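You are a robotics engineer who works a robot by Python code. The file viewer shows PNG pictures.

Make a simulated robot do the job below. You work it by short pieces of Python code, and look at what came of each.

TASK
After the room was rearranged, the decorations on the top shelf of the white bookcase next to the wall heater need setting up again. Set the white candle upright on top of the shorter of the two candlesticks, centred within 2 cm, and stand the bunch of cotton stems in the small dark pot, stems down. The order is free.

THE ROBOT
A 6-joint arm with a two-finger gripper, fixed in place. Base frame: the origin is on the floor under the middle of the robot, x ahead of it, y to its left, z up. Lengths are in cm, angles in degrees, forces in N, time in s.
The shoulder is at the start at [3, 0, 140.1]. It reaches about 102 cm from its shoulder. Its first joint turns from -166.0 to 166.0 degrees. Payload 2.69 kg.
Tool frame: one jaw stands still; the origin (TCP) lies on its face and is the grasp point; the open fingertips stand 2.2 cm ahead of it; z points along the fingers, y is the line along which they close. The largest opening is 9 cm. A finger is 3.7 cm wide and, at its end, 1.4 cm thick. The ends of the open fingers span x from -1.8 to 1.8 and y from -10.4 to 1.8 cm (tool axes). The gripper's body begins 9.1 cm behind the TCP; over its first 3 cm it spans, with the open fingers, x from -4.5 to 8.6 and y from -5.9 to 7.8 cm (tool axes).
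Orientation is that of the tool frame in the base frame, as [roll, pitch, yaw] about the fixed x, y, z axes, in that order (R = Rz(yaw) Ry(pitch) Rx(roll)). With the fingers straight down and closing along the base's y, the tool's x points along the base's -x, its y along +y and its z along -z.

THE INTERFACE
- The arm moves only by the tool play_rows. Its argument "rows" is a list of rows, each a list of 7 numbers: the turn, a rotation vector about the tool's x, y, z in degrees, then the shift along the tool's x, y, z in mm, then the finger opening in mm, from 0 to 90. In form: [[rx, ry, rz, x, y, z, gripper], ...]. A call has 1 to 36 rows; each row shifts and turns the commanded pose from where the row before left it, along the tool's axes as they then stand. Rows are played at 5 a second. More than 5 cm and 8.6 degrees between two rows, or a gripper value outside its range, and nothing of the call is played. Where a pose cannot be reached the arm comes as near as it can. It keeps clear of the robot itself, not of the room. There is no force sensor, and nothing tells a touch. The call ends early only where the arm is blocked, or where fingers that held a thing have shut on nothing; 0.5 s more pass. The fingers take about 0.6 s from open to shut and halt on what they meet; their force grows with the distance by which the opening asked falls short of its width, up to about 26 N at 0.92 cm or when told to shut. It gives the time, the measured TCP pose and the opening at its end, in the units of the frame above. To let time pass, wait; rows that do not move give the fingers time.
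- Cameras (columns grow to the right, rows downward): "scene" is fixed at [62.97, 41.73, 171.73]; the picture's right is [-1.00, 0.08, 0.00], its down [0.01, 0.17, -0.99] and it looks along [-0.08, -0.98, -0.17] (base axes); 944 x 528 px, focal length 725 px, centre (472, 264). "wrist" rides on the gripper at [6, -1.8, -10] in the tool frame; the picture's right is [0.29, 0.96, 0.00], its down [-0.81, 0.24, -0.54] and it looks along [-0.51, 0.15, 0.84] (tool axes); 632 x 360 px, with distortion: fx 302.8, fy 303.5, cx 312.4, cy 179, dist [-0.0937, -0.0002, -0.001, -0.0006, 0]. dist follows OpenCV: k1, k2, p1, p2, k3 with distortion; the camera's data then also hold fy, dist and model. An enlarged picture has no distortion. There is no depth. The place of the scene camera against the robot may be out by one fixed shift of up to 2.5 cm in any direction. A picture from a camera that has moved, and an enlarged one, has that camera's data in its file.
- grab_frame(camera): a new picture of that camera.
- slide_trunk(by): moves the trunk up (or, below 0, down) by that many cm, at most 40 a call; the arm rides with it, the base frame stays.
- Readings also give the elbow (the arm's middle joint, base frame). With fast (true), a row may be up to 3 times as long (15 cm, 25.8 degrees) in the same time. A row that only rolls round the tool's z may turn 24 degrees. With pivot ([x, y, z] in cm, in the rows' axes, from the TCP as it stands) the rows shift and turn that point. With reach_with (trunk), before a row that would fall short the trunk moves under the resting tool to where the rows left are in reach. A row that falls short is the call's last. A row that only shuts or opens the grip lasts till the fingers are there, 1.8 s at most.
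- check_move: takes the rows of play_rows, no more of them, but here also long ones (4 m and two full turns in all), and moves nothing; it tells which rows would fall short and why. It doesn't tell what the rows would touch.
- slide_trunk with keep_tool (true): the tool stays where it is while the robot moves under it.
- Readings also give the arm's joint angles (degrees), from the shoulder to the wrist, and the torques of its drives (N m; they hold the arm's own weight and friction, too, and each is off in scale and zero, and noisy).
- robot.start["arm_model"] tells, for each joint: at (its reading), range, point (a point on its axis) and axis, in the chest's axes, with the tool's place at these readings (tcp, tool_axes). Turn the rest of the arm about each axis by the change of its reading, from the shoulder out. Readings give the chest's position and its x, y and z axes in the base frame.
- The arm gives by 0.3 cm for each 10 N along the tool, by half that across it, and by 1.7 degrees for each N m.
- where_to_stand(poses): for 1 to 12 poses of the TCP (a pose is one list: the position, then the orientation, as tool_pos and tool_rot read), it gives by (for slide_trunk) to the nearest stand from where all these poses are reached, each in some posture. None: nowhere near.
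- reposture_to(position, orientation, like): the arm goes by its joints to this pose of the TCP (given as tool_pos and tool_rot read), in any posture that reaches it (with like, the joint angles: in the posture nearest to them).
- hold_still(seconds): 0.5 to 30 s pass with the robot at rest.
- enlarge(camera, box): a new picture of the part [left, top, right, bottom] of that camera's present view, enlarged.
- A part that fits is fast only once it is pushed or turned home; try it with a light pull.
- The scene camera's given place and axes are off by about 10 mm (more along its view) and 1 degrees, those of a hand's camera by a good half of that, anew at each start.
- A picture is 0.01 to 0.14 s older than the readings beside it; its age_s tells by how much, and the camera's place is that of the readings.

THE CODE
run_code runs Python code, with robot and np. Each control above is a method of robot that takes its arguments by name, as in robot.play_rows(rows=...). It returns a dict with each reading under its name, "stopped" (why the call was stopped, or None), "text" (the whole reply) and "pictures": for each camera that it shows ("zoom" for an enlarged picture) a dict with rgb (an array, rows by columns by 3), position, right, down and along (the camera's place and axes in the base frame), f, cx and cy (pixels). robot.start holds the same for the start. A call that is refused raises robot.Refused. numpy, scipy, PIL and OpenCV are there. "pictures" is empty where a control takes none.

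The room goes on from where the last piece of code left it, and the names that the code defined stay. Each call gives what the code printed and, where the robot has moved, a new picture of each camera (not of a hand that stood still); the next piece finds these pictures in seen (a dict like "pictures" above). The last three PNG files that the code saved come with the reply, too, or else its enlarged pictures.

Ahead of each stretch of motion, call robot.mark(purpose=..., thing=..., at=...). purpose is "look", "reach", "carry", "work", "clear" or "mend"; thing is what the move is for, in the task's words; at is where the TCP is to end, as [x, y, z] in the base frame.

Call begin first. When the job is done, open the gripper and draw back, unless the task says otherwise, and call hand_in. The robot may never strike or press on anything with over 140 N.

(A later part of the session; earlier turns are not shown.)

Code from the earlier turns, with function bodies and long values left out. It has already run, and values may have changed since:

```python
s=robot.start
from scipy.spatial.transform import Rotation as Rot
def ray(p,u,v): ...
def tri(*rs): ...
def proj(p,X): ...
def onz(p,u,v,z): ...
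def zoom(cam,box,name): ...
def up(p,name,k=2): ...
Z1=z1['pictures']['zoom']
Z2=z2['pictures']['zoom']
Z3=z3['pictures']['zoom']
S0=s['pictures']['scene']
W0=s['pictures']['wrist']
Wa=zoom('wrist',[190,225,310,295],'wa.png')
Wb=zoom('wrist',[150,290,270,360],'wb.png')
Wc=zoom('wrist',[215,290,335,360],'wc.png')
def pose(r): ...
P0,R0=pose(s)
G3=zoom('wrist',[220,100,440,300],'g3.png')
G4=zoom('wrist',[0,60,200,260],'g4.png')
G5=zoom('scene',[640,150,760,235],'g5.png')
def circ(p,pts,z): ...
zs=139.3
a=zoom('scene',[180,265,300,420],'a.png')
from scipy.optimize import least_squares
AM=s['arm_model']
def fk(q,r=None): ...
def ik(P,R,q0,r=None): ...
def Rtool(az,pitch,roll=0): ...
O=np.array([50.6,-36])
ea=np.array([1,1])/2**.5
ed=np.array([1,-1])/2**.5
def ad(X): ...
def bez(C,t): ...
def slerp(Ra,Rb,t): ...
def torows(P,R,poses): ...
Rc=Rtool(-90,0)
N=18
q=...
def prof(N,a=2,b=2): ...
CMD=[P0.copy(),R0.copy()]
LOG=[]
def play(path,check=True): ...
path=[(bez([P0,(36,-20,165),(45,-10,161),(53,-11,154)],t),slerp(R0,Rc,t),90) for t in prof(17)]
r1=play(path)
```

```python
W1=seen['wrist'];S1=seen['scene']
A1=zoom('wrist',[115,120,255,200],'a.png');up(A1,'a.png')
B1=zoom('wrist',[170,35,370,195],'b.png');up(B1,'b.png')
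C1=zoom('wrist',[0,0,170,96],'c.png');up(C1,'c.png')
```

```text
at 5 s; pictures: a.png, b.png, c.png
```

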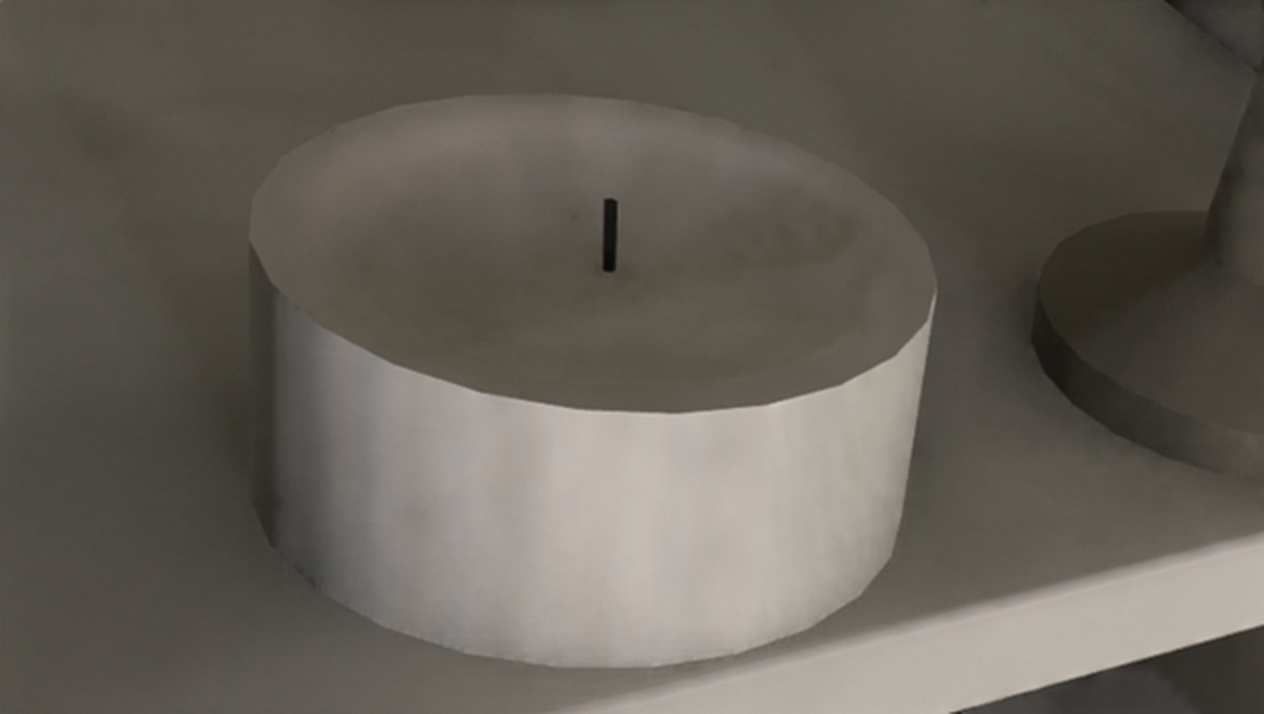

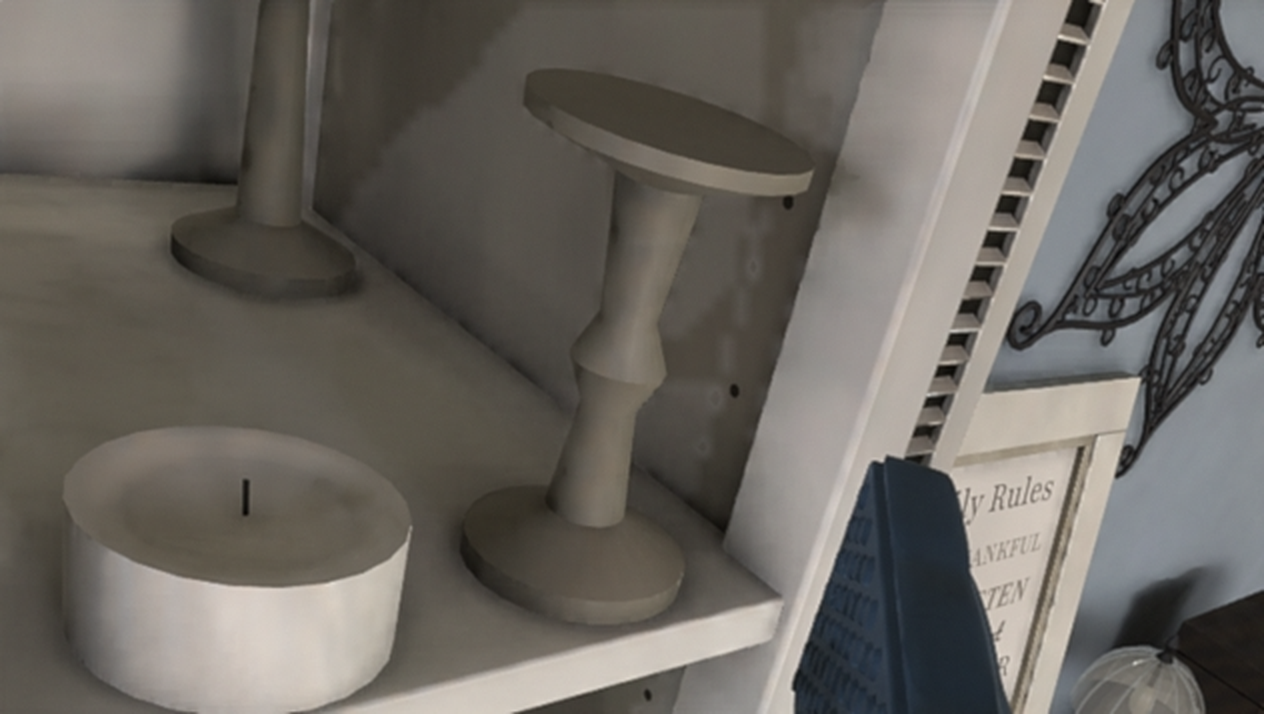

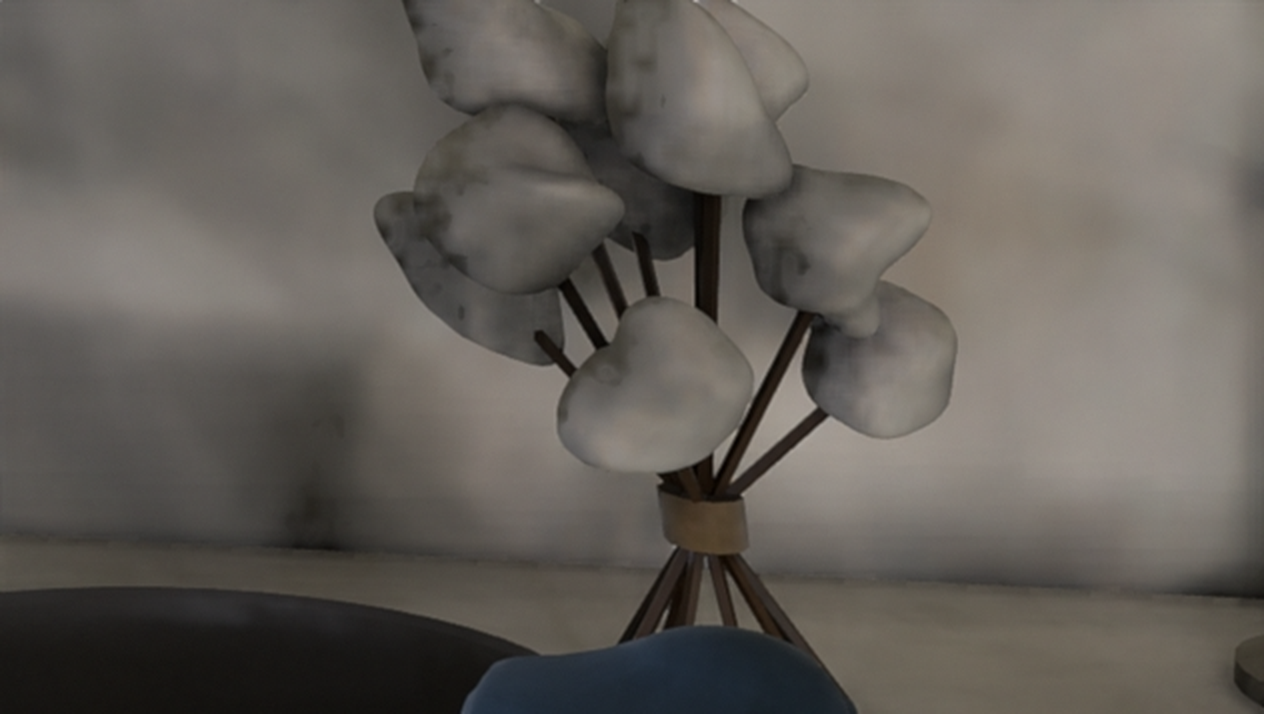

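```python
P1,R1=pose(r1)
for p in (W0,Z3,Wa,Wb,Wc,G3,G4): p['R']=R0;p['P']=P0
for p in (W1,A1,B1,C1): p['R']=R1;p['P']=P1
def corr(p,c):
    q=dict(p)
    if 'R' in p:
        R=p['R'];D=R@Rot.from_rotvec(np.radians(c[3:6])).as_matrix()@R.T;q['position']=p['position']+R@c[:3]
    else:
        D=Rot.from_rotvec(np.radians(c[9:12])).as_matrix();q['position']=p['position']+c[6:9]
    for k in('right','down','along'): q[k]=D@p[k]
    return q
h=lambda u,v:(u/2,v/2)
OBS={
'wickb':[(Z2,(334,366)),(Wa,(416,201)),(A1,h(609,270))],
'wickt':[(Z2,(333,345)),(Wa,(411,222)),(A1,h(611,201))],
'corner':[(Z2,(641,356)),(G3,h(313,238)),(B1,h(782,598))],
'framein':[(Z2,(590,331)),(B1,h(723,545))],
'hole1':[(Z2,(570,231)),(B1,h(735,391))],
'hole2':[(Z2,(562,473)),(B1,h(648,695))],
'tie':[(a,(437,389)),(Wb,(229,158)),(C1,h(704,520))],
'knob':[(S0,(856,336)),(W1,(474.5,145))],
'backc':[(Z2,(172,195))],
'stick':[(Z2,(507,85.5)),(B1,h(669,120))],
'nub':[(a,(439,202)),(C1,h(624,208))],
}
OBS.pop('backc')
def BA(OBS,usejaw=True,c0=None):
    names=list(OBS)
    X0=[tri(*[ray(p,*uv) for p,uv in OBS[n]])[0] for n in names]
    def res(x,verbose=False):
        c=x[:12];w,t=x[12:14];X=x[14:].reshape(-1,3);out=[c[:3]/0.35,c[3:6]/0.35,c[6:9]/1.4,c[9:12]/0.6,[(w-1.5)/.3,(t-1)/.4]]
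        for n,Xi in zip(names,X):
            e=[(proj(corr(p,c),Xi)[0]-uv)/p['f']/(0.002 if 'R' in p else 0.001) for p,uv in OBS[n]]
            out+=e
            if verbose: print(n,Xi,np.round(np.concatenate(e),1))
        if usejaw:
            for p,uv,T in [(G5,(419,479),(-w,0,2.2)),(G5,(628,484),(w,t,2.2)),(G3,h(608,130),(w,0,2.2)),(G3,h(670,141),(w,t,2.2)),(G3,h(541,305),(-w,0,2.2))]:
                e=(proj(corr(p,c),P0+R0@np.array(T))[0]-uv)/p['f']/(0.012 if 'R' in p else 0.002);out.append(e)
                if verbose: print('jaw',e)
        return np.concatenate(out)
    o=least_squares(res,np.r_[np.zeros(12),1.5,1,np.ravel(X0)],loss='soft_l1');res(o.x,True)
    sd=np.sqrt(np.diag(np.linalg.inv(o.jac.T@o.jac)))
    print('cal',o.x[:14]);print('sd',sd[:17])
    return o.x[:12],dict(zip(names,o.x[14:].reshape(-1,3)))
cal,PT=BA(OBS,False)
cal,PT=BA(OBS,True)
S1z=zoom('scene',[370,310,650,528],'a.png')
```

```text
wickb [ 64.23 -28.55 143.29] [ 0.1 -0.3  0.3 -1.7 -0.5 -0.3]
wickt [ 64.28 -28.6  144.19] [ 0.1 -0.4  0.2 -1.3 -0.4 -0.1]
corner [ 50.26 -36.28 140.27] [ 0.4  0.1 -1.1  7.6  0.4  1.4]
framein [ 52.49 -37.75 140.92] [ 0.3  0.1 -0.2 -0.2]
hole1 [ 53.25 -40.82 144.84] [-0.2 -0.3  0.1  0.3]
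hole2 [ 53.3  -41.33 132.03] [-0.3 -0.1  0.3  0.2]
tie [ 82.66 -39.93 144.96] [-0.2  0.2  0.1  0.5  0.3  0. ]
knob [-146.2  -276.63   83.05] [ 0.   0.1  0.  -0.1]
stick [ 56.89 -34.58 153.59] [-0.1  0.3  0.2 -0.2]
nub [ 81.77 -37.61 151.88] [-0.   0.3  0.1 -0.2]
cal [ 0.32 -0.56 -0.07 -0.07  0.18 -0.01 -0.7  -2.27  0.44  0.44  1.09  0.29
  1.5   1.  ]
sd [0.35 0.68 0.32 0.31 0.27 0.28 0.94 1.22 0.62 0.31 0.34 0.43 0.3  0.4
 0.92 0.64 0.61]
wickb [ 64.16 -28.23 143.6 ] [ 0.2 -0.1  0.2 -1.1 -0.5 -0.4]
wickt [ 64.21 -28.28 144.5 ] [ 0.2 -0.1  0.1 -0.7 -0.4 -0.2]
corner [ 49.99 -36.1  140.6 ] [ 0.2  0.2 -1.1  8.1  0.6  1.1]
framein [ 52.29 -37.29 141.38] [ 0.3  0.1 -0.2 -0.2]
hole1 [ 53.08 -40.4  145.32] [-0.1 -0.1  0.1  0.2]
hole2 [ 53.05 -41.06 132.3 ] [-0.4 -0.2  0.4  0.3]
tie [ 82.88 -39.72 145.21] [-0.1 -0.   0.   0.3  0.1  0.2]
knob [-155.7  -289.4    80.67] [ 0.   0.1  0.1 -0.2]
stick [ 56.77 -34.7  154.  ] [-0.2  0.6  0.3 -0.4]
nub [ 82.02 -37.43 152.22] [-0.   0.1  0.  -0.1]
jaw [ 0.07 -0.74]
jaw [-0.32 -0.18]
jaw [-0.1  -0.36]
jaw [0.2  0.24]
jaw [0.07 0.35]
cal [ 0.88 -0.37 -0.77  0.03  0.18 -0.19 -0.67 -1.01  1.32  0.54  1.43  0.33
  1.53  0.93]
sd [0.16 0.15 0.23 0.28 0.2  0.27 0.54 0.57 0.45 0.28 0.26 0.41 0.09 0.18
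 0.26 0.23 0.18]
at 5 s; pictures: a.png
```

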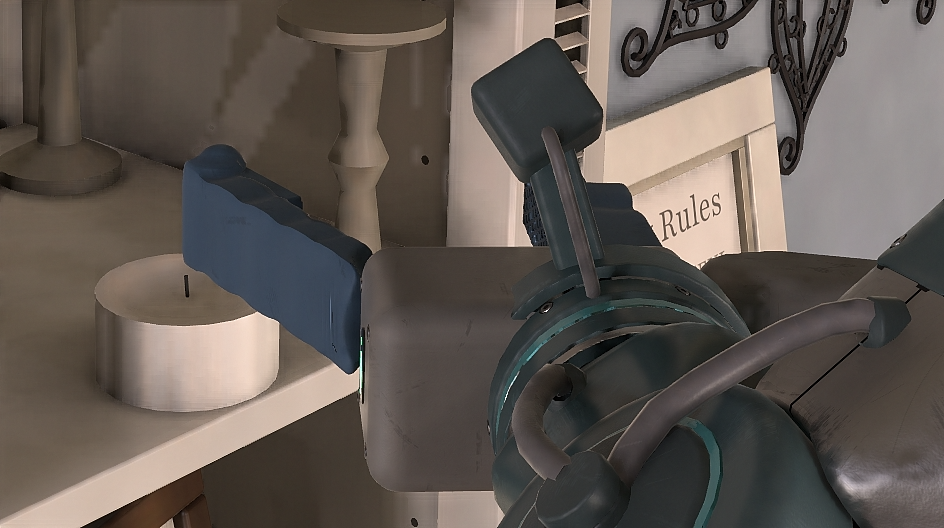

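```python
OBS['corner']=[(Z2,(641,356)),(B1,h(782,598))]
calA,PTA=BA(OBS,False)
calB,PTB=BA(OBS,True)
def tray(p,uv,c,P,R):
    o,d=ray(corr(p,c),*uv);return R.T@(o-P),R.T@d
for c in (calA,calB):
    for n,uv,z in [('box tl',(365,250),-11),('box bl',(368,490),-12.9),('jaw tip outer top',(184,160),1),('jaw tip outer bot',(184,262),1),('tip inner',(240,150),1),('pad rear',(302,198),-2),('fixed tip',(590,183),-3),('fixed thick',(628,185),-3),('fixed face',(525,200),2),('motor',(880,262),-12)]:
        o,d=tray(S1z,uv,c,P1,R1);print(n,o+d*(z-o[2])/d[2])
    print('pad rear +x',tri(tray(S1z,(302,198),c,P1,R1),tray(G5,(440,125),c,P0,R0),tray(G4,h(645,545),c,P0,R0)))
    print('pad front +x',tri(tray(G5,(405,268),c,P0,R0),tray(G4,h(620,200),c,P0,R0)))
    for n,pts in [('candle top',[(Z2,[(242,360),(335,322),(426,358),(335,394)]),(Wa,[(301,200),(410,128),(528,213),(420,286)]),(A1,[h(250,230),h(520,94),h(936,285),h(675,413),h(400,365),h(800,147)])]),('candle bot',[(Z2,[(244,448),(280,473),(335,480),(390,470),(423,446)]),(Wa,[(324,100),(370,60),(430,49),(490,65),(531,110)]),(A1,[h(272,545),h(390,627),h(600,667),h(800,630),h(890,555)])])]:
        def f(x):
            return np.concatenate([[np.linalg.norm(onz(corr(p,c),*uv,x[2])[:2]-x[:2])-x[3] for uv in L] for p,L in pts])
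        o=least_squares(f,[64,-28,142,3.8]);print(n,o.x,np.abs(o.fun).max())
```

```text
wickb [ 63.8  -28.26 143.63] [ 0.2 -0.3  0.1 -0.5 -0.3 -0.1]
wickt [ 63.85 -28.32 144.5 ] [ 0.1 -0.3 -0.  -0.2 -0.2  0.2]
corner [ 49.98 -36.66 140.35] [-0.2 -0.   0.1  0.1]
framein [ 52.23 -37.47 141.24] [ 0.4  0.2 -0.3 -0.3]
hole1 [ 52.97 -40.74 145.02] [-0.2 -0.2  0.1  0.3]
hole2 [ 53.03 -40.91 132.51] [-0.1 -0.   0.1  0.1]
tie [ 81.99 -39.5  145.23] [-0.2  0.3  0.   0.6  0.3  0.1]
knob [-137.3  -263.98   86.77] [ 0.   0.1  0.  -0.1]
stick [ 56.59 -34.19 153.79] [-0.1  0.2  0.1 -0.1]
nub [ 81.1  -37.19 152.07] [-0.   0.3  0.1 -0.2]
cal [ 0.46 -0.29  0.06 -0.07  0.12 -0.09 -1.17 -3.05  0.38  0.47  1.13  0.37
  1.5   1.  ]
sd [0.34 0.48 0.33 0.32 0.26 0.27 0.76 1.06 0.62 0.31 0.34 0.44 0.3  0.4
 0.67 0.48 0.46]
wickb [ 64.1  -28.18 143.66] [ 0.2 -0.1  0.1 -0.5 -0.4 -0.2]
wickt [ 64.15 -28.24 144.56] [ 0.2 -0.1 -0.  -0.1 -0.2 -0. ]
corner [ 49.95 -36.48 140.52] [-0.3 -0.1  0.3  0.1]
framein [ 52.26 -37.32 141.42] [ 0.3  0.2 -0.3 -0.3]
hole1 [ 53.04 -40.52 145.32] [-0.1 -0.1  0.1  0.2]
hole2 [ 53.02 -41.02 132.4 ] [-0.3 -0.1  0.3  0.2]
tie [ 82.76 -39.63 145.26] [-0.   0.1 -0.1  0.6  0.1  0.2]
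knob [-150.05 -281.45   83.27] [ 0.   0.1  0.1 -0.2]
stick [ 56.75 -34.56 154.06] [-0.2  0.5  0.2 -0.3]
nub [ 81.92 -37.35 152.25] [-0.   0.1  0.  -0.1]
jaw [ 0.18 -0.73]
jaw [-0.06 -0.17]
jaw [-0.22 -0.2 ]
jaw [0.04 0.4 ]
jaw [-0.08  0.58]
cal [ 0.91 -0.36 -0.75  0.02  0.2  -0.26 -0.77 -1.16  1.23  0.49  1.45  0.38
  1.54  0.92]
sd [0.16 0.15 0.23 0.28 0.21 0.29 0.55 0.57 0.46 0.29 0.27 0.42 0.09 0.19
 0.26 0.23 0.17]
box tl [  2.65  -5.94 -11.  ]
box bl [ -2.32  -5.9  -12.9 ]
jaw tip outer top [  0.75 -10.55   1.  ]
jaw tip outer bot [ -2.47 -10.54   1.  ]
tip inner [ 1.05 -8.88  1.  ]
pad rear [ 0.63 -7.11 -2.  ]
fixed tip [ 1.39  0.94 -3.  ]
fixed thick [ 1.32  2.03 -3.  ]
fixed face [-0.94 -0.04  2.  ]
motor [  2.65   5.95 -12.  ]
pad rear +x (array([ 0.29, -6.69, -2.7 ]), [0.71, 0.54, 1.08])
pad front +x (array([ 0.9 , -8.64,  0.32]), [0.03, 0.03])
candle top [ 63.8  -28.23 144.04   3.66] 0.06373131181082847
candle bot [ 63.78 -28.22 140.53   3.66] 0.06032703775590287
box tl [  2.75  -6.11 -11.  ]
box bl [ -2.51  -6.03 -12.9 ]
jaw tip outer top [  0.93 -10.92   1.  ]
jaw tip outer bot [ -2.41 -10.9    1.  ]
tip inner [ 1.25 -9.19  1.  ]
pad rear [ 0.79 -7.34 -2.  ]
fixed tip [ 1.61  1.03 -3.  ]
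fixed thick [ 1.54  2.16 -3.  ]
fixed face [-0.75 -0.02  2.  ]
motor [  2.8    6.38 -12.  ]
pad rear +x (array([ 0.72, -6.87, -3.54]), [0.79, 0.46, 1.08])
pad front +x (array([ 1.31, -8.73, -0.51]), [0.01, 0.01])
candle top [ 64.09 -28.15 144.09   3.75] 0.06766081913757516
candle bot [ 64.08 -28.13 140.49   3.75] 0.06461811616916391
at 5 s; pictures: none, as the robot has not moved
```

```python
path=[(bez([CMD[0],(57,-11.5,150),(59.8,-14,144.5),(59.8,-20,143.6)],t),Rc,90) for t in prof(8,1,2)]
r2=play(path)
```

```text
max deg 0.0 max mm 26.4
clock: 7.3
tool_pos: [59.89, -19.66, 143.68]
tool_rot: [20.6, -89.9, 69.3]
finger_gap: 8.99
joint angles: [-4.1, 38.8, 0.0, 99.3, -86.8, 93.0, -41.6]
joint torques: [0.32, -24.81, -0.72, -7.52, -1.12, 1.19, 0.0]
elbow: [31.51, 1.82, 169.55]
joints allow a turn about the tool's z of: [210.0, -130.0]
trunk travel left (down, up): [-46.9, 7.1]
chest position: [0.5, -0.03, 140.06]
chest axes: [[1.0, 0.0, -0.0035], [0.0, 1.0, -0.0001], [0.0035, 0.0001, 1.0]]
err [0.09 0.34 0.08] [-0.1   0.09 -0.04]
at 7 s; pictures: scene, wrist
```

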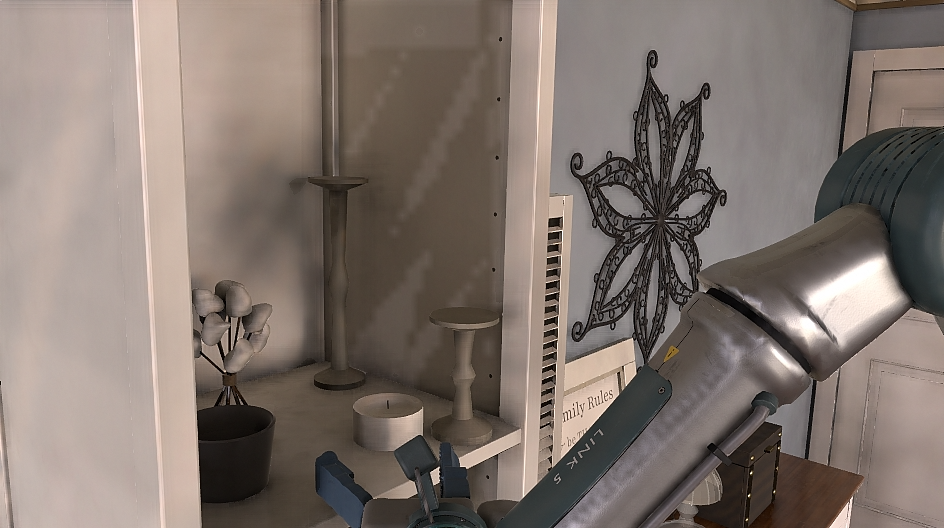

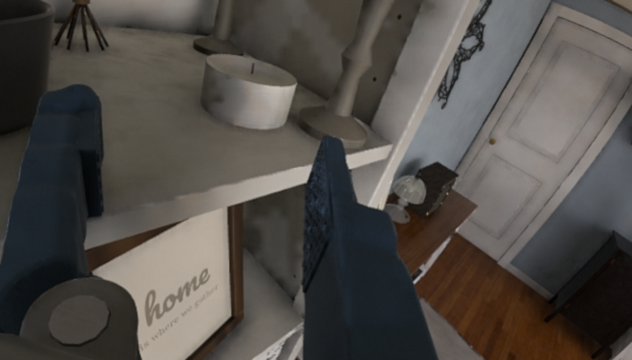

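```python
W2=seen['wrist'];S2=seen['scene']
g=robot.grab_frame(camera='wrist');print(g['text']);print(g['pictures']['wrist']['position'],W2['position'])
P2,R2=pose(r2)
print(R2.T@(W2['position']-P2),R1.T@(W1['position']-P1),R0.T@(W0['position']-P0))
A2=zoom('wrist',[180,30,420,170],'a.png');up(A2,'a.png')
C2=zoom('wrist',[0,0,170,96],'c.png');up(C2,'c.png')
Z4=zoom('scene',[300,360,560,510],'b.png')
for p in (W2,A2,C2): p['R']=R2;p['P']=P2
```

```text
taken
[ 61.52  -9.73 149.69] [ 61.52  -9.73 149.69]
[ 6.03 -1.61 -9.92] [  5.92  -1.74 -10.11] [ 5.93 -1.8  -9.88]
at 7 s; pictures: a.png, c.png, b.png
```

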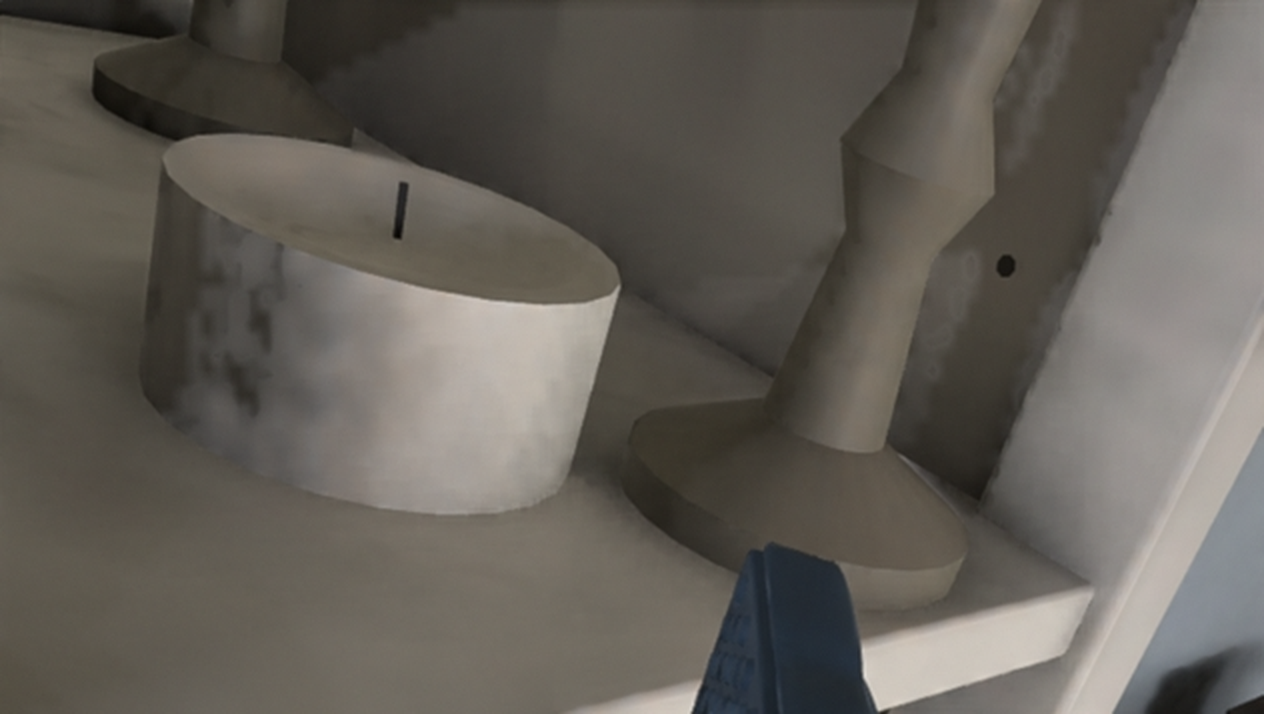

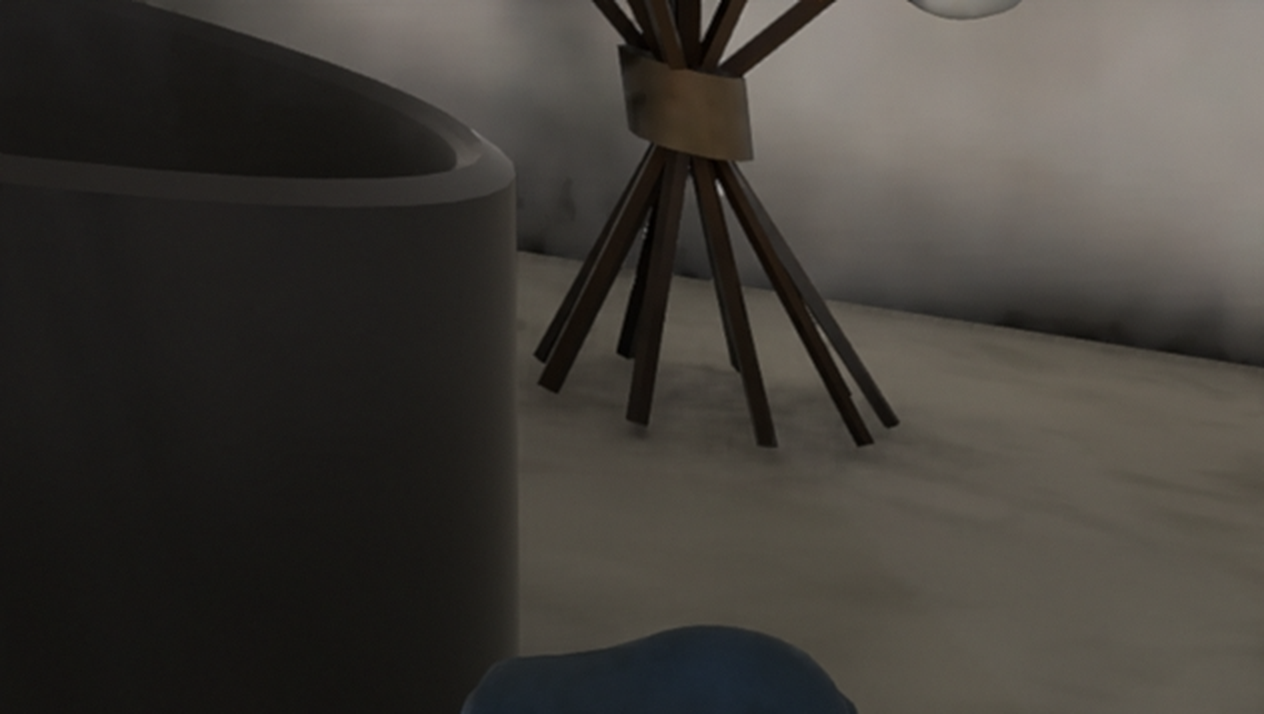

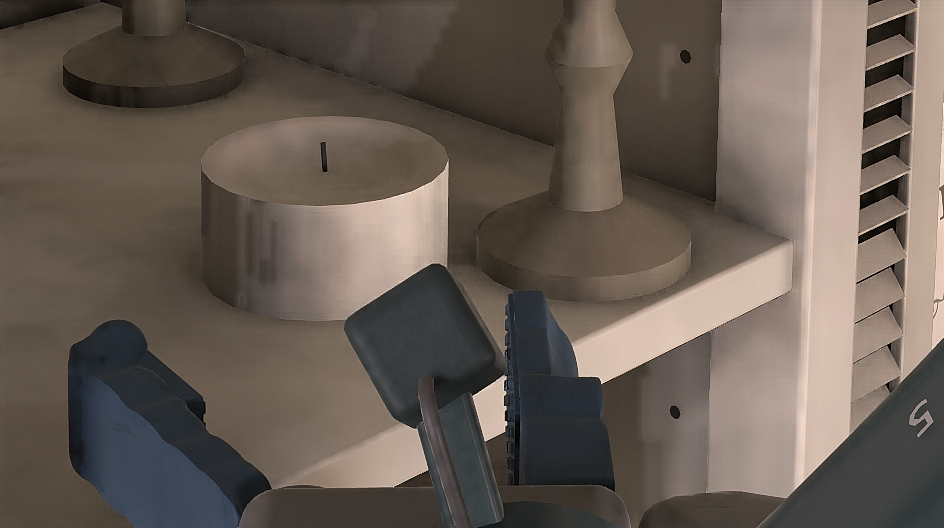

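```python
OBS['corner'].append((A2,h(1095,585)))
OBS['framein'].append((A2,h(979,510)))
OBS['hole1'].append((A2,h(1006,266)))
OBS['tie'].append((C2,h(686,102)))
OBS['knob'].append((W2,(492.5,141)))
OBS['wickb2']=[(Z4,(324.5,171)),(A2,h(398,238))]
OBS['wickt2']=[(Z4,(323.5,142)),(A2,h(404,183))]
OBS['bulge']=[(Z4,(590,56)),(A2,h(917,167)),(B1,h(619,365)),(Wa,(206,68))]
OBS['cornerb']=[(Z4,(792,288)),(A2,h(1068,650)),(B1,h(773,638))]
JAW=[(G5,(419,479),(-1,0),P0,R0),(G5,(628,484),(1,1),P0,R0),(G3,h(608,130),(1,0),P0,R0),(G3,h(670,141),(1,1),P0,R0),(G3,h(541,305),(-1,0),P0,R0),(Z4,(510,292),(1,0),P2,R2),(Z4,(542,291),(1,1),P2,R2)]
def BA(OBS,usejaw=True,ztsd=0.1):
    names=list(OBS)
    X0=[tri(*[ray(p,*uv) for p,uv in OBS[n]])[0] for n in names]
    keys=sorted({tuple(p['P']) for n in names for p,_ in OBS[n] if 'R' in p});K=len(keys)
    def res(x,verbose=False):
        c=x[:12];w,t,zt=x[12:15];dP=x[15:15+3*K].reshape(-1,3);X=x[15+3*K:].reshape(-1,3)
        out=[c[:3]/0.4,c[3:6]/0.4,c[6:9]/1.4,c[9:12]/0.7,[(w-1.5)/.3,(t-1)/.4,(zt-2.2)/ztsd],dP.ravel()/0.1]
        for n,Xi in zip(names,X):
            e=[(proj(corr(p,c),Xi-(dP[keys.index(tuple(p['P']))] if 'R' in p else 0))[0]-uv)/p['f']/(0.002 if 'R' in p else 0.001) for p,uv in OBS[n]]
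            out+=e
            if verbose: print(n,Xi,np.round(np.concatenate(e),1))
        if usejaw:
            for p,uv,T,P,R in JAW:
                e=(proj(corr(p,c),P+R@np.array([T[0]*w,T[1]*t,zt]))[0]-uv)/p['f']/(0.012 if 'R' in p else 0.002);out.append(e)
                if verbose: print('jaw',e)
        return np.concatenate(out)
    o=least_squares(res,np.r_[np.zeros(12),1.5,1,2.2,np.zeros(3*K),np.ravel(X0)],loss='soft_l1');res(o.x,True)
    sd=np.sqrt(np.diag(np.linalg.inv(o.jac.T@o.jac)))
    print('cal',o.x[:15+3*K]);print('sd',sd[:15],sd[-3:])
    return o.x[:12],dict(zip(names,o.x[15+3*K:].reshape(-1,3)))
calA,PTA=BA(OBS,False)
calB,PTB=BA(OBS,True)
calC,PTC=BA(OBS,True,2.0)
def fitcirc(pts,c,x0):
    def f(x):
        return np.concatenate([[np.linalg.norm(onz(corr(p,c),*uv,x[2])[:2]-x[:2])-x[3] for uv in L] for p,L in pts])
    o=least_squares(f,x0);return o.x,np.abs(o.fun).max().round(2)
for c in (calA,calB,calC):
    print('top',fitcirc([(Z4,[(201,163),(325,116),(449,160),(325,205)]),(A2,[h(162,163),h(250,134),h(620,280),h(520,304),h(300,250),h(500,193)])],c,[64,-36,144,3.7]))
    print('bot',fitcirc([(Z4,[(204,283),(250,312),(325,321)]),(A2,[h(147,397),h(270,478),h(450,514),h(560,489)])],c,[64,-36,140,3.7]))
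    print('plate',fitcirc([(Z2,[(423,86),(506,65),(591,87),(506,106)]),(Wa,[(100,153),(200,168),(280,230),(295,280),(250,347),(30,325)]),(B1,[h(526,78),h(814,163),h(680,91),h(660,149)])],c,[57,-35,153,3.7]))
    print('foot',fitcirc([(Z4,[(477,236),(584,277),(692,237),(520,268),(650,268)]),(A2,[h(630,440),h(700,515),h(900,571),h(967,545)]),(B1,[h(463,525),h(520,580),h(600,602),h(685,560)])],c,[57,-35,141,3.5]))
```

```text
wickb [ 64.74 -28.83 143.08] [-0.1 -0.2  0.2 -0.4 -0.1 -0.1]
wickt [ 64.79 -28.89 143.98] [-0.1 -0.2  0.  -0.1  0.   0.1]
corner [ 50.62 -37.25 139.81] [ 0.1 -0.  -0.1  0.1 -0.  -0. ]
framein [ 52.76 -39.77 139.84] [ 0.2  2.4 -0.  -0.2  0.  -0.7]
hole1 [ 53.65 -41.94 144.38] [ 0.  -0.1  0.   0.1 -0.  -0. ]
hole2 [ 53.75 -41.79 131.67] [ 0.2  0.1 -0.2 -0.1]
tie [ 83.43 -40.35 144.7 ] [ 0.1  0.1 -0.1  0.7  0.4  0.  -0.3  0.2]
knob [-121.56 -243.21   92.26] [-0.1  0.   0.7  0.  -0.3  0. ]
stick [ 57.36 -34.96 153.5 ] [-0.1  0.2  0.1 -0.1]
nub [ 82.52 -37.99 151.72] [-0.   0.2  0.  -0.1]
wickb2 [ 65.45 -35.63 142.93] [ 0.2 -0.1 -0.1  0. ]
wickt2 [ 65.51 -35.69 143.83] [-0.2  0.1  0.2 -0. ]
bulge [ 57.31 -36.03 146.49] [-0.5 -0.4  0.5  0.3 -0.5 -0.  -0.  -0.2]
cornerb [ 50.5  -37.31 138.21] [ 0.2 -0.6 -0.1  0.3 -0.2  0.1]
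cal [ 0.39 -0.93 -0.08  0.01  0.04 -0.1  -0.71 -2.01  0.68  0.58  1.1   0.7
  1.5   1.    2.2  -0.02  0.   -0.    0.05 -0.02  0.   -0.02  0.03 -0.  ]
sd [0.38 0.49 0.35 0.32 0.25 0.28 0.7  0.66 0.57 0.29 0.32 0.38 0.3  0.4
 0.1 ] [0.42 0.53 0.43]
wickb [ 64.37 -28.28 143.59] [ 0.1 -0.1  0.1 -0.4 -0.3 -0.1]
wickt [ 64.42 -28.34 144.5 ] [ 0.1 -0.2 -0.  -0.1 -0.1  0.1]
corner [ 50.11 -36.69 140.36] [ 0.1 -0.  -0.   0.1 -0.  -0.1]
framein [ 52.26 -39.23 140.39] [ 0.2  2.4  0.  -0.1  0.  -0.8]
hole1 [ 53.16 -41.43 144.97] [-0.  -0.   0.1  0.1 -0.  -0.1]
hole2 [ 53.24 -41.28 132.16] [ 0.1  0.  -0.1 -0. ]
tie [ 83.2  -39.86 145.25] [ 0.2  0.1 -0.1  0.9  0.2 -0.  -0.2  0.2]
knob [-128.96 -251.21   91.09] [-0.2  0.1  1.4 -0.1 -0.4  0.1]
stick [ 56.93 -34.56 154.11] [-0.1  0.2  0.1 -0.1]
nub [ 82.32 -37.53 152.3 ] [-0.   0.2  0.1 -0.2]
wickb2 [ 65.07 -35.18 143.45] [ 0.3 -0.2 -0.2  0.1]
wickt2 [ 65.13 -35.21 144.37] [-0.1  0.1  0.1 -0. ]
bulge [ 56.85 -35.53 147.07] [-0.3 -0.5  0.2  0.3 -0.4 -0.1  0.1 -0.3]
cornerb [ 49.98 -36.75 138.75] [ 0.2 -0.6 -0.1  0.3 -0.2  0.2]
jaw [ 0.24 -0.43]
jaw [0.08 0.06]
jaw [ 0.24 -0.2 ]
jaw [0.46 0.39]
jaw [0.39 0.47]
jaw [-1.05  0.02]
jaw [-0.38  0.15]
cal [ 1.02 -0.47 -0.9  -0.01  0.1  -0.17 -0.83 -0.73  1.38  0.48  1.22  0.53
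  1.55  0.93  2.25 -0.02  0.01 -0.    0.07  0.    0.04  0.03  0.   -0.03]
sd [0.14 0.14 0.2  0.28 0.21 0.23 0.48 0.37 0.37 0.26 0.25 0.36 0.08 0.15
 0.11] [0.14 0.4  0.22]
wickb [ 64.34 -28.36 143.61] [ 0.1 -0.2  0.1 -0.4 -0.2 -0.1]
wickt [ 64.38 -28.42 144.52] [ 0.1 -0.2 -0.  -0.1 -0.1  0.1]
corner [ 50.12 -36.73 140.32] [ 0.1 -0.1 -0.   0.1 -0.  -0. ]
framein [ 52.26 -39.26 140.35] [ 0.2  2.4  0.  -0.2  0.  -0.8]
hole1 [ 53.14 -41.47 144.91] [-0.1 -0.1  0.1  0.2 -0.  -0.1]
hole2 [ 53.26 -41.3  132.14] [ 0.1  0.  -0.1 -0.1]
tie [ 83.09 -39.96 145.29] [ 0.1  0.3 -0.1  1.1  0.4 -0.  -0.2  0.2]
knob [-127.84 -249.22   90.36] [-0.2  0.1  1.3 -0.1 -0.4  0.1]
stick [ 56.87 -34.54 154.07] [-0.1  0.2  0.1 -0.1]
nub [ 82.18 -37.61 152.34] [-0.   0.3  0.1 -0.2]
wickb2 [ 65.02 -35.25 143.45] [ 0.3 -0.2 -0.2  0.1]
wickt2 [ 65.08 -35.29 144.36] [-0.1  0.1  0.1 -0. ]
bulge [ 56.83 -35.58 147.04] [-0.3 -0.5  0.3  0.2 -0.4 -0.1  0.1 -0.3]
cornerb [ 49.99 -36.79 138.71] [ 0.2 -0.7 -0.1  0.3 -0.2  0.1]
jaw [ 0.43 -0.19]
jaw [0.09 0.24]
jaw [ 0.15 -0.26]
jaw [0.46 0.32]
jaw [0.46 0.16]
jaw [-1.21 -0.11]
jaw [-0.41 -0.02]
cal [ 1.04 -0.46 -0.71 -0.1  -0.04  0.02 -0.87 -1.1   1.41  0.59  0.98  0.45
  1.53  0.94  2.46 -0.02  0.    0.    0.06 -0.01  0.02  0.03  0.02 -0.03]
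sd [0.14 0.14 0.26 0.3  0.24 0.28 0.48 0.5  0.37 0.27 0.32 0.37 0.08 0.15
 0.21] [0.14 0.4  0.23]
top (array([ 65.43, -35.49, 143.39,   3.76]), np.float64(0.06))
bot (array([ 65.42, -35.34, 139.85,   3.77]), np.float64(0.02))
plate (array([ 57.25, -36.02, 153.32,   3.77]), np.float64(0.15))
foot (array([ 57.34, -36.5 , 140.44,   3.41]), np.float64(0.16))
top (array([ 65.01, -34.84, 143.99,   3.8 ]), np.float64(0.07))
bot (array([ 65.04, -35.35, 140.16,   3.88]), np.float64(0.04))
plate (array([ 56.82, -35.56, 153.92,   3.8 ]), np.float64(0.08))
foot (array([ 56.87, -35.76, 141.07,   3.42]), np.float64(0.13))
top (array([ 64.97, -34.95, 143.98,   3.78]), np.float64(0.1))
bot (array([ 65.  , -35.39, 140.19,   3.86]), np.float64(0.04))
plate (array([ 56.75, -35.6 , 153.88,   3.78]), np.float64(0.13))
foot (array([ 56.85, -35.86, 141.03,   3.41]), np.float64(0.12))
at 7 s; pictures: none, as the robot has not moved
```

```python
cal=calB
Rg=Rtool(-90,4)
robot.mark(purpose='reach',thing='white candle',at=[60.9,-34.9,143.3])
path=[(bez([CMD[0],(60.7,-24,143.5),(60.8,-29.8,143.4)],t),slerp(Rc,Rg,t),90) for t in prof(6,1,2)]
r3=play(path)
P3,R3=pose(r3)
A3=zoom('wrist',[100,40,460,240],'a.png');up(A3,'a.png');A3['R']=R3;A3['P']=P3
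Z5=zoom('scene',[300,370,560,520],'b.png')
```

```text
max deg 0.9 max mm 23.2
clock: 9.6
tool_pos: [60.57, -29.4, 143.27]
tool_rot: [179.1, -85.9, -89.0]
finger_gap: 8.99
joint angles: [5.6, 38.5, 0.0, 97.3, -91.4, 83.2, -44.2]
joint torques: [1.08, -24.49, -0.28, -9.21, -1.15, 1.23, -0.01]
elbow: [31.29, -2.79, 169.46]
joints allow a turn about the tool's z of: [210.0, -120.0]
trunk travel left (down, up): [-46.9, 7.1]
chest position: [0.48, -0.14, 139.96]
chest axes: [[1.0, -0.0001, -0.0035], [0.0001, 1.0, 0.0004], [0.0035, -0.0004, 1.0]]
err [-0.23  0.4  -0.13] [ 0.1  -0.1  -0.07]
at 10 s; pictures: scene, wrist, a.png, b.png
```

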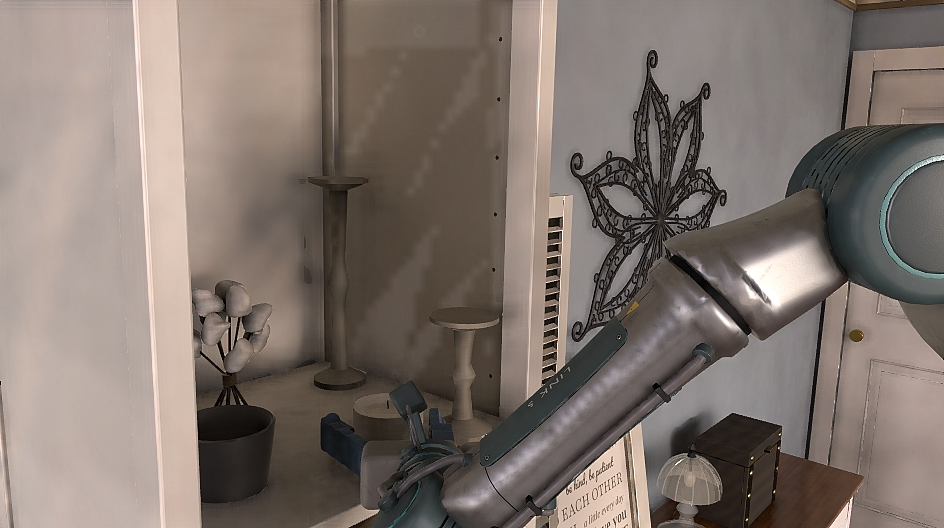

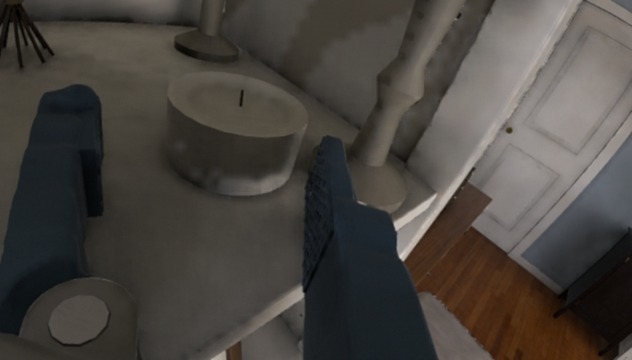

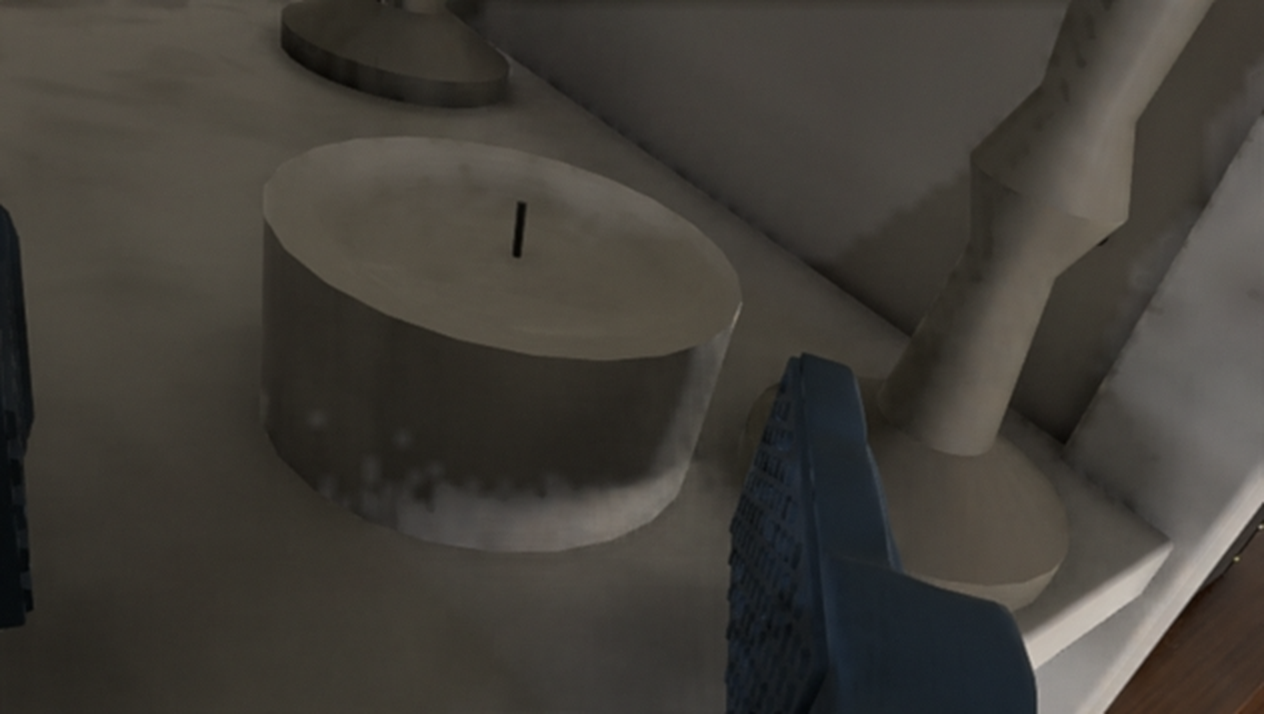

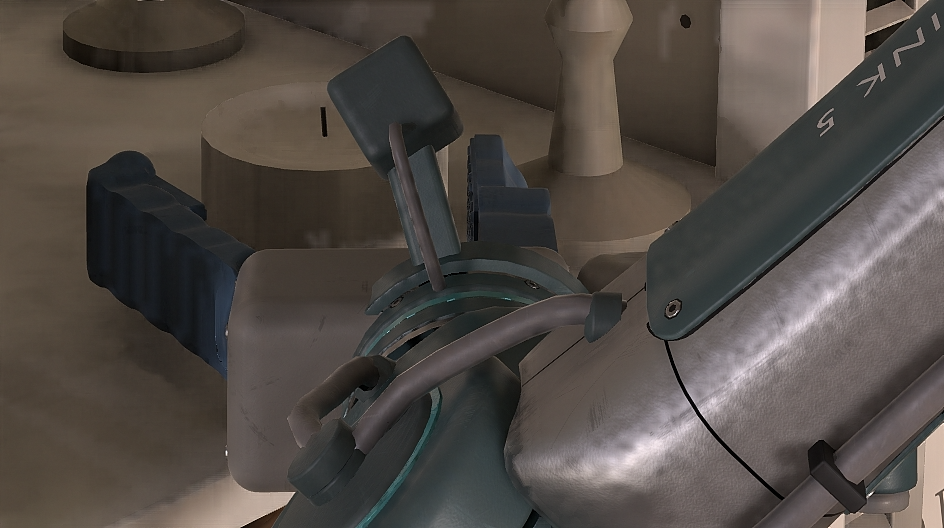

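```python
OBS['wickb2'].append((A3,h(517,256)));OBS['wickt2'].append((A3,h(522,203)))
OBS['corner'].append((A3,h(1173,541)));OBS['bulge'].append((A3,h(1049,188)))
OBS['framein']=OBS['framein'][1:]+[(A3,h(1063,450)),(Z4,(715,210))]
JAW+= [(Z5,(472,136),(1,0),P3,R3),(Z5,(501,135),(1,1),P3,R3)]
calA,PTA=BA(OBS,False)
cal,PT=BA(OBS,True,0.3)
for c,pt in((calA,PTA),(cal,PT)):
    x,e=fitcirc([(Z4,[(201,163),(325,116),(449,160),(325,205)]),(A2,[h(162,163),h(250,134),h(620,280),h(520,304),h(300,250),h(500,193)]),(A3,[h(263,195),h(410,136),h(741,300),h(590,360),h(360,302),h(640,194)])],c,[64,-36,144,3.7])
    print('top',x,e,R3.T@(x[:3]-P3))
    x,e=fitcirc([(Z4,[(204,283),(250,312),(325,321)]),(A2,[h(147,397),h(270,478),h(450,514),h(560,489)]),(A3,[h(270,443),h(400,530),h(530,552),h(660,513)])],c,[64,-36,140,3.7])
    print('bot',x,e,R3.T@(x[:3]-P3))
    print('plate',fitcirc([(Z2,[(423,86),(506,65),(591,87),(506,106)]),(Wa,[(100,153),(200,168),(280,230),(295,280),(250,347),(30,325)]),(B1,[h(526,78),h(814,163),h(680,91),h(660,149)])],c,[57,-35,153,3.7]))
```

```text
wickb [ 64.9  -28.94 142.98] [-0.1 -0.2  0.2 -0.4 -0.1 -0.1]
wickt [ 64.95 -29.   143.88] [-0.1 -0.2  0.  -0.   0.   0.1]
corner [ 50.71 -37.47 139.67] [ 0.1  0.1 -0.   0.  -0.2 -0.   0.2 -0.1]
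framein [ 52.85 -40.   139.72] [ 0.2 -0.5  0.1 -1.  -0.5  1.1  0.5 -0.2]
hole1 [ 53.77 -42.13 144.29] [-0.  -0.1  0.   0.1 -0.  -0. ]
hole2 [ 53.86 -41.91 131.56] [ 0.1  0.  -0.1 -0.1]
tie [ 83.68 -40.49 144.61] [ 0.1 -0.  -0.   0.7  0.3  0.1 -0.2  0.2]
knob [-122.64 -244.77   91.91] [-0.1  0.1  0.8 -0.1 -0.3 -0. ]
stick [ 57.5  -35.14 153.44] [-0.1  0.2  0.1 -0.1]
nub [ 82.77 -38.14 151.65] [-0.   0.1  0.  -0.1]
wickb2 [ 65.59 -35.49 142.91] [ 0.3  0.3 -0.1 -0.  -0.  -0.1]
wickt2 [ 65.66 -35.57 143.8 ] [-0.2  0.6  0.1 -0.1  0.1 -0.1]
bulge [ 57.45 -36.18 146.4 ] [-0.6 -0.2  0.3  0.5 -0.7  0.1 -0.1 -0.3  0.2 -0.3]
cornerb [ 50.59 -37.48 138.09] [ 0.2 -0.5 -0.1  0.3 -0.2  0.1]
cal [ 0.37 -1.07 -0.1   0.    0.04 -0.12 -0.52 -1.82  0.74  0.59  1.16  0.69
  1.5   1.    2.2  -0.02  0.   -0.    0.03 -0.02  0.01  0.    0.   -0.04
 -0.01  0.03  0.02]
sd [0.34 0.42 0.35 0.28 0.24 0.28 0.62 0.58 0.54 0.28 0.32 0.35 0.3  0.4
 0.1 ] [0.38 0.48 0.39]
wickb [ 64.36 -28.35 143.59] [ 0.1 -0.2  0.1 -0.4 -0.2 -0.1]
wickt [ 64.41 -28.41 144.5 ] [ 0.1 -0.2 -0.  -0.1 -0.1  0.1]
corner [ 50.09 -36.85 140.27] [ 0.1  0.   0.1  0.  -0.3 -0.1  0.1 -0. ]
framein [ 52.24 -39.39 140.32] [ 0.3 -0.4  0.1 -1.  -0.5  1.2  0.4 -0.2]
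hole1 [ 53.15 -41.53 144.91] [-0.1 -0.   0.1  0.1 -0.  -0. ]
hole2 [ 53.25 -41.28 132.15] [ 0.  0. -0. -0.]
tie [ 83.15 -39.94 145.26] [ 0.1  0.1 -0.   1.1  0.2  0.1 -0.1  0.2]
knob [-129.18 -251.02   90.45] [-0.2  0.2  1.4 -0.2 -0.4  0. ]
stick [ 56.9  -34.62 154.07] [-0.1  0.2  0.1 -0.1]
nub [ 82.25 -37.6  152.32] [-0.   0.1  0.  -0.1]
wickb2 [ 65.03 -34.93 143.52] [ 0.4  0.2 -0.2  0.  -0.  -0.1]
wickt2 [ 65.1  -35.02 144.41] [-0.1  0.5  0.  -0.1  0.1 -0.1]
bulge [ 56.85 -35.59 147.03] [-0.4 -0.3  0.3  0.4 -0.6  0.   0.  -0.4  0.1 -0.2]
cornerb [ 49.98 -36.85 138.68] [ 0.2 -0.6 -0.1  0.3 -0.1  0.1]
jaw [ 0.32 -0.25]
jaw [0.14 0.18]
jaw [ 0.37 -0.34]
jaw [0.48 0.2 ]
jaw [0.55 0.31]
jaw [-1.03 -0.19]
jaw [-0.5  -0.07]
jaw [-0.15  0.25]
jaw [0.11 0.39]
cal [ 1.01 -0.49 -0.79 -0.09  0.03 -0.05 -0.78 -0.93  1.39  0.54  1.11  0.45
  1.55  0.91  2.37 -0.03  0.   -0.    0.05 -0.01  0.04  0.03 -0.01 -0.04
  0.01  0.03 -0.01]
sd [0.13 0.13 0.22 0.26 0.22 0.26 0.44 0.38 0.35 0.25 0.29 0.33 0.08 0.12
 0.17] [0.13 0.37 0.21]
top [ 65.57 -35.21 143.42   3.72] 0.14 [ 0.58 -4.99  5.8 ]
bot [ 65.58 -35.41 139.79   3.79] 0.05 [-3.04 -5.01  6.25]
plate (array([ 57.38, -36.17, 153.26,   3.78]), np.float64(0.12))
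top [ 65.01 -34.82 143.99   3.77] 0.1 [ 1.11 -4.43  5.36]
bot [ 65.01 -34.98 140.34   3.84] 0.04 [-2.52 -4.43  5.78]
plate (array([ 56.8 , -35.61, 153.89,   3.79]), np.float64(0.09))
at 10 s; pictures: none, as the robot has not moved
```

```python
Pa=CMD[0].copy();Pg=Pa+[0.42,-5.2,-0.05]
path=[(bez([Pa,Pa+[0.25,-2.5,0],Pg],t),Rg,90) for t in prof(5,1,2)]
path+=[(Pg,Rg,g) for g in (84,76,66)]
r4=play(path)
P4,R4=pose(r4)
A4=zoom('wrist',[60,70,460,300],'a.png');up(A4,'a.png');A4['R']=R4;A4['P']=P4
Z6=zoom('scene',[300,350,560,500],'b.png')
```

```text
max deg 0.0 max mm 15.0
clock: 12.2
tool_pos: [61.0, -33.28, 143.38]
tool_rot: [174.5, -85.0, -82.5]
finger_gap: 7.38
joint angles: [10.3, 38.8, 0.0, 96.1, -95.0, 77.6, -45.5]
joint torques: [14.35, -25.82, 0.15, -12.98, -2.35, 1.59, 0.09]
elbow: [30.97, -4.87, 169.13]
joints allow a turn about the tool's z of: [210.0, -120.0]
trunk travel left (down, up): [-46.9, 7.1]
chest position: [0.32, 0.55, 139.81]
chest axes: [[1.0, 0.0001, -0.002], [-0.0001, 1.0, -0.0043], [0.002, 0.0043, 1.0]]
err [-0.22  1.72  0.03] [ 1.98 -0.97 -0.64]
at 12 s; pictures: scene, wrist, a.png, b.png
```

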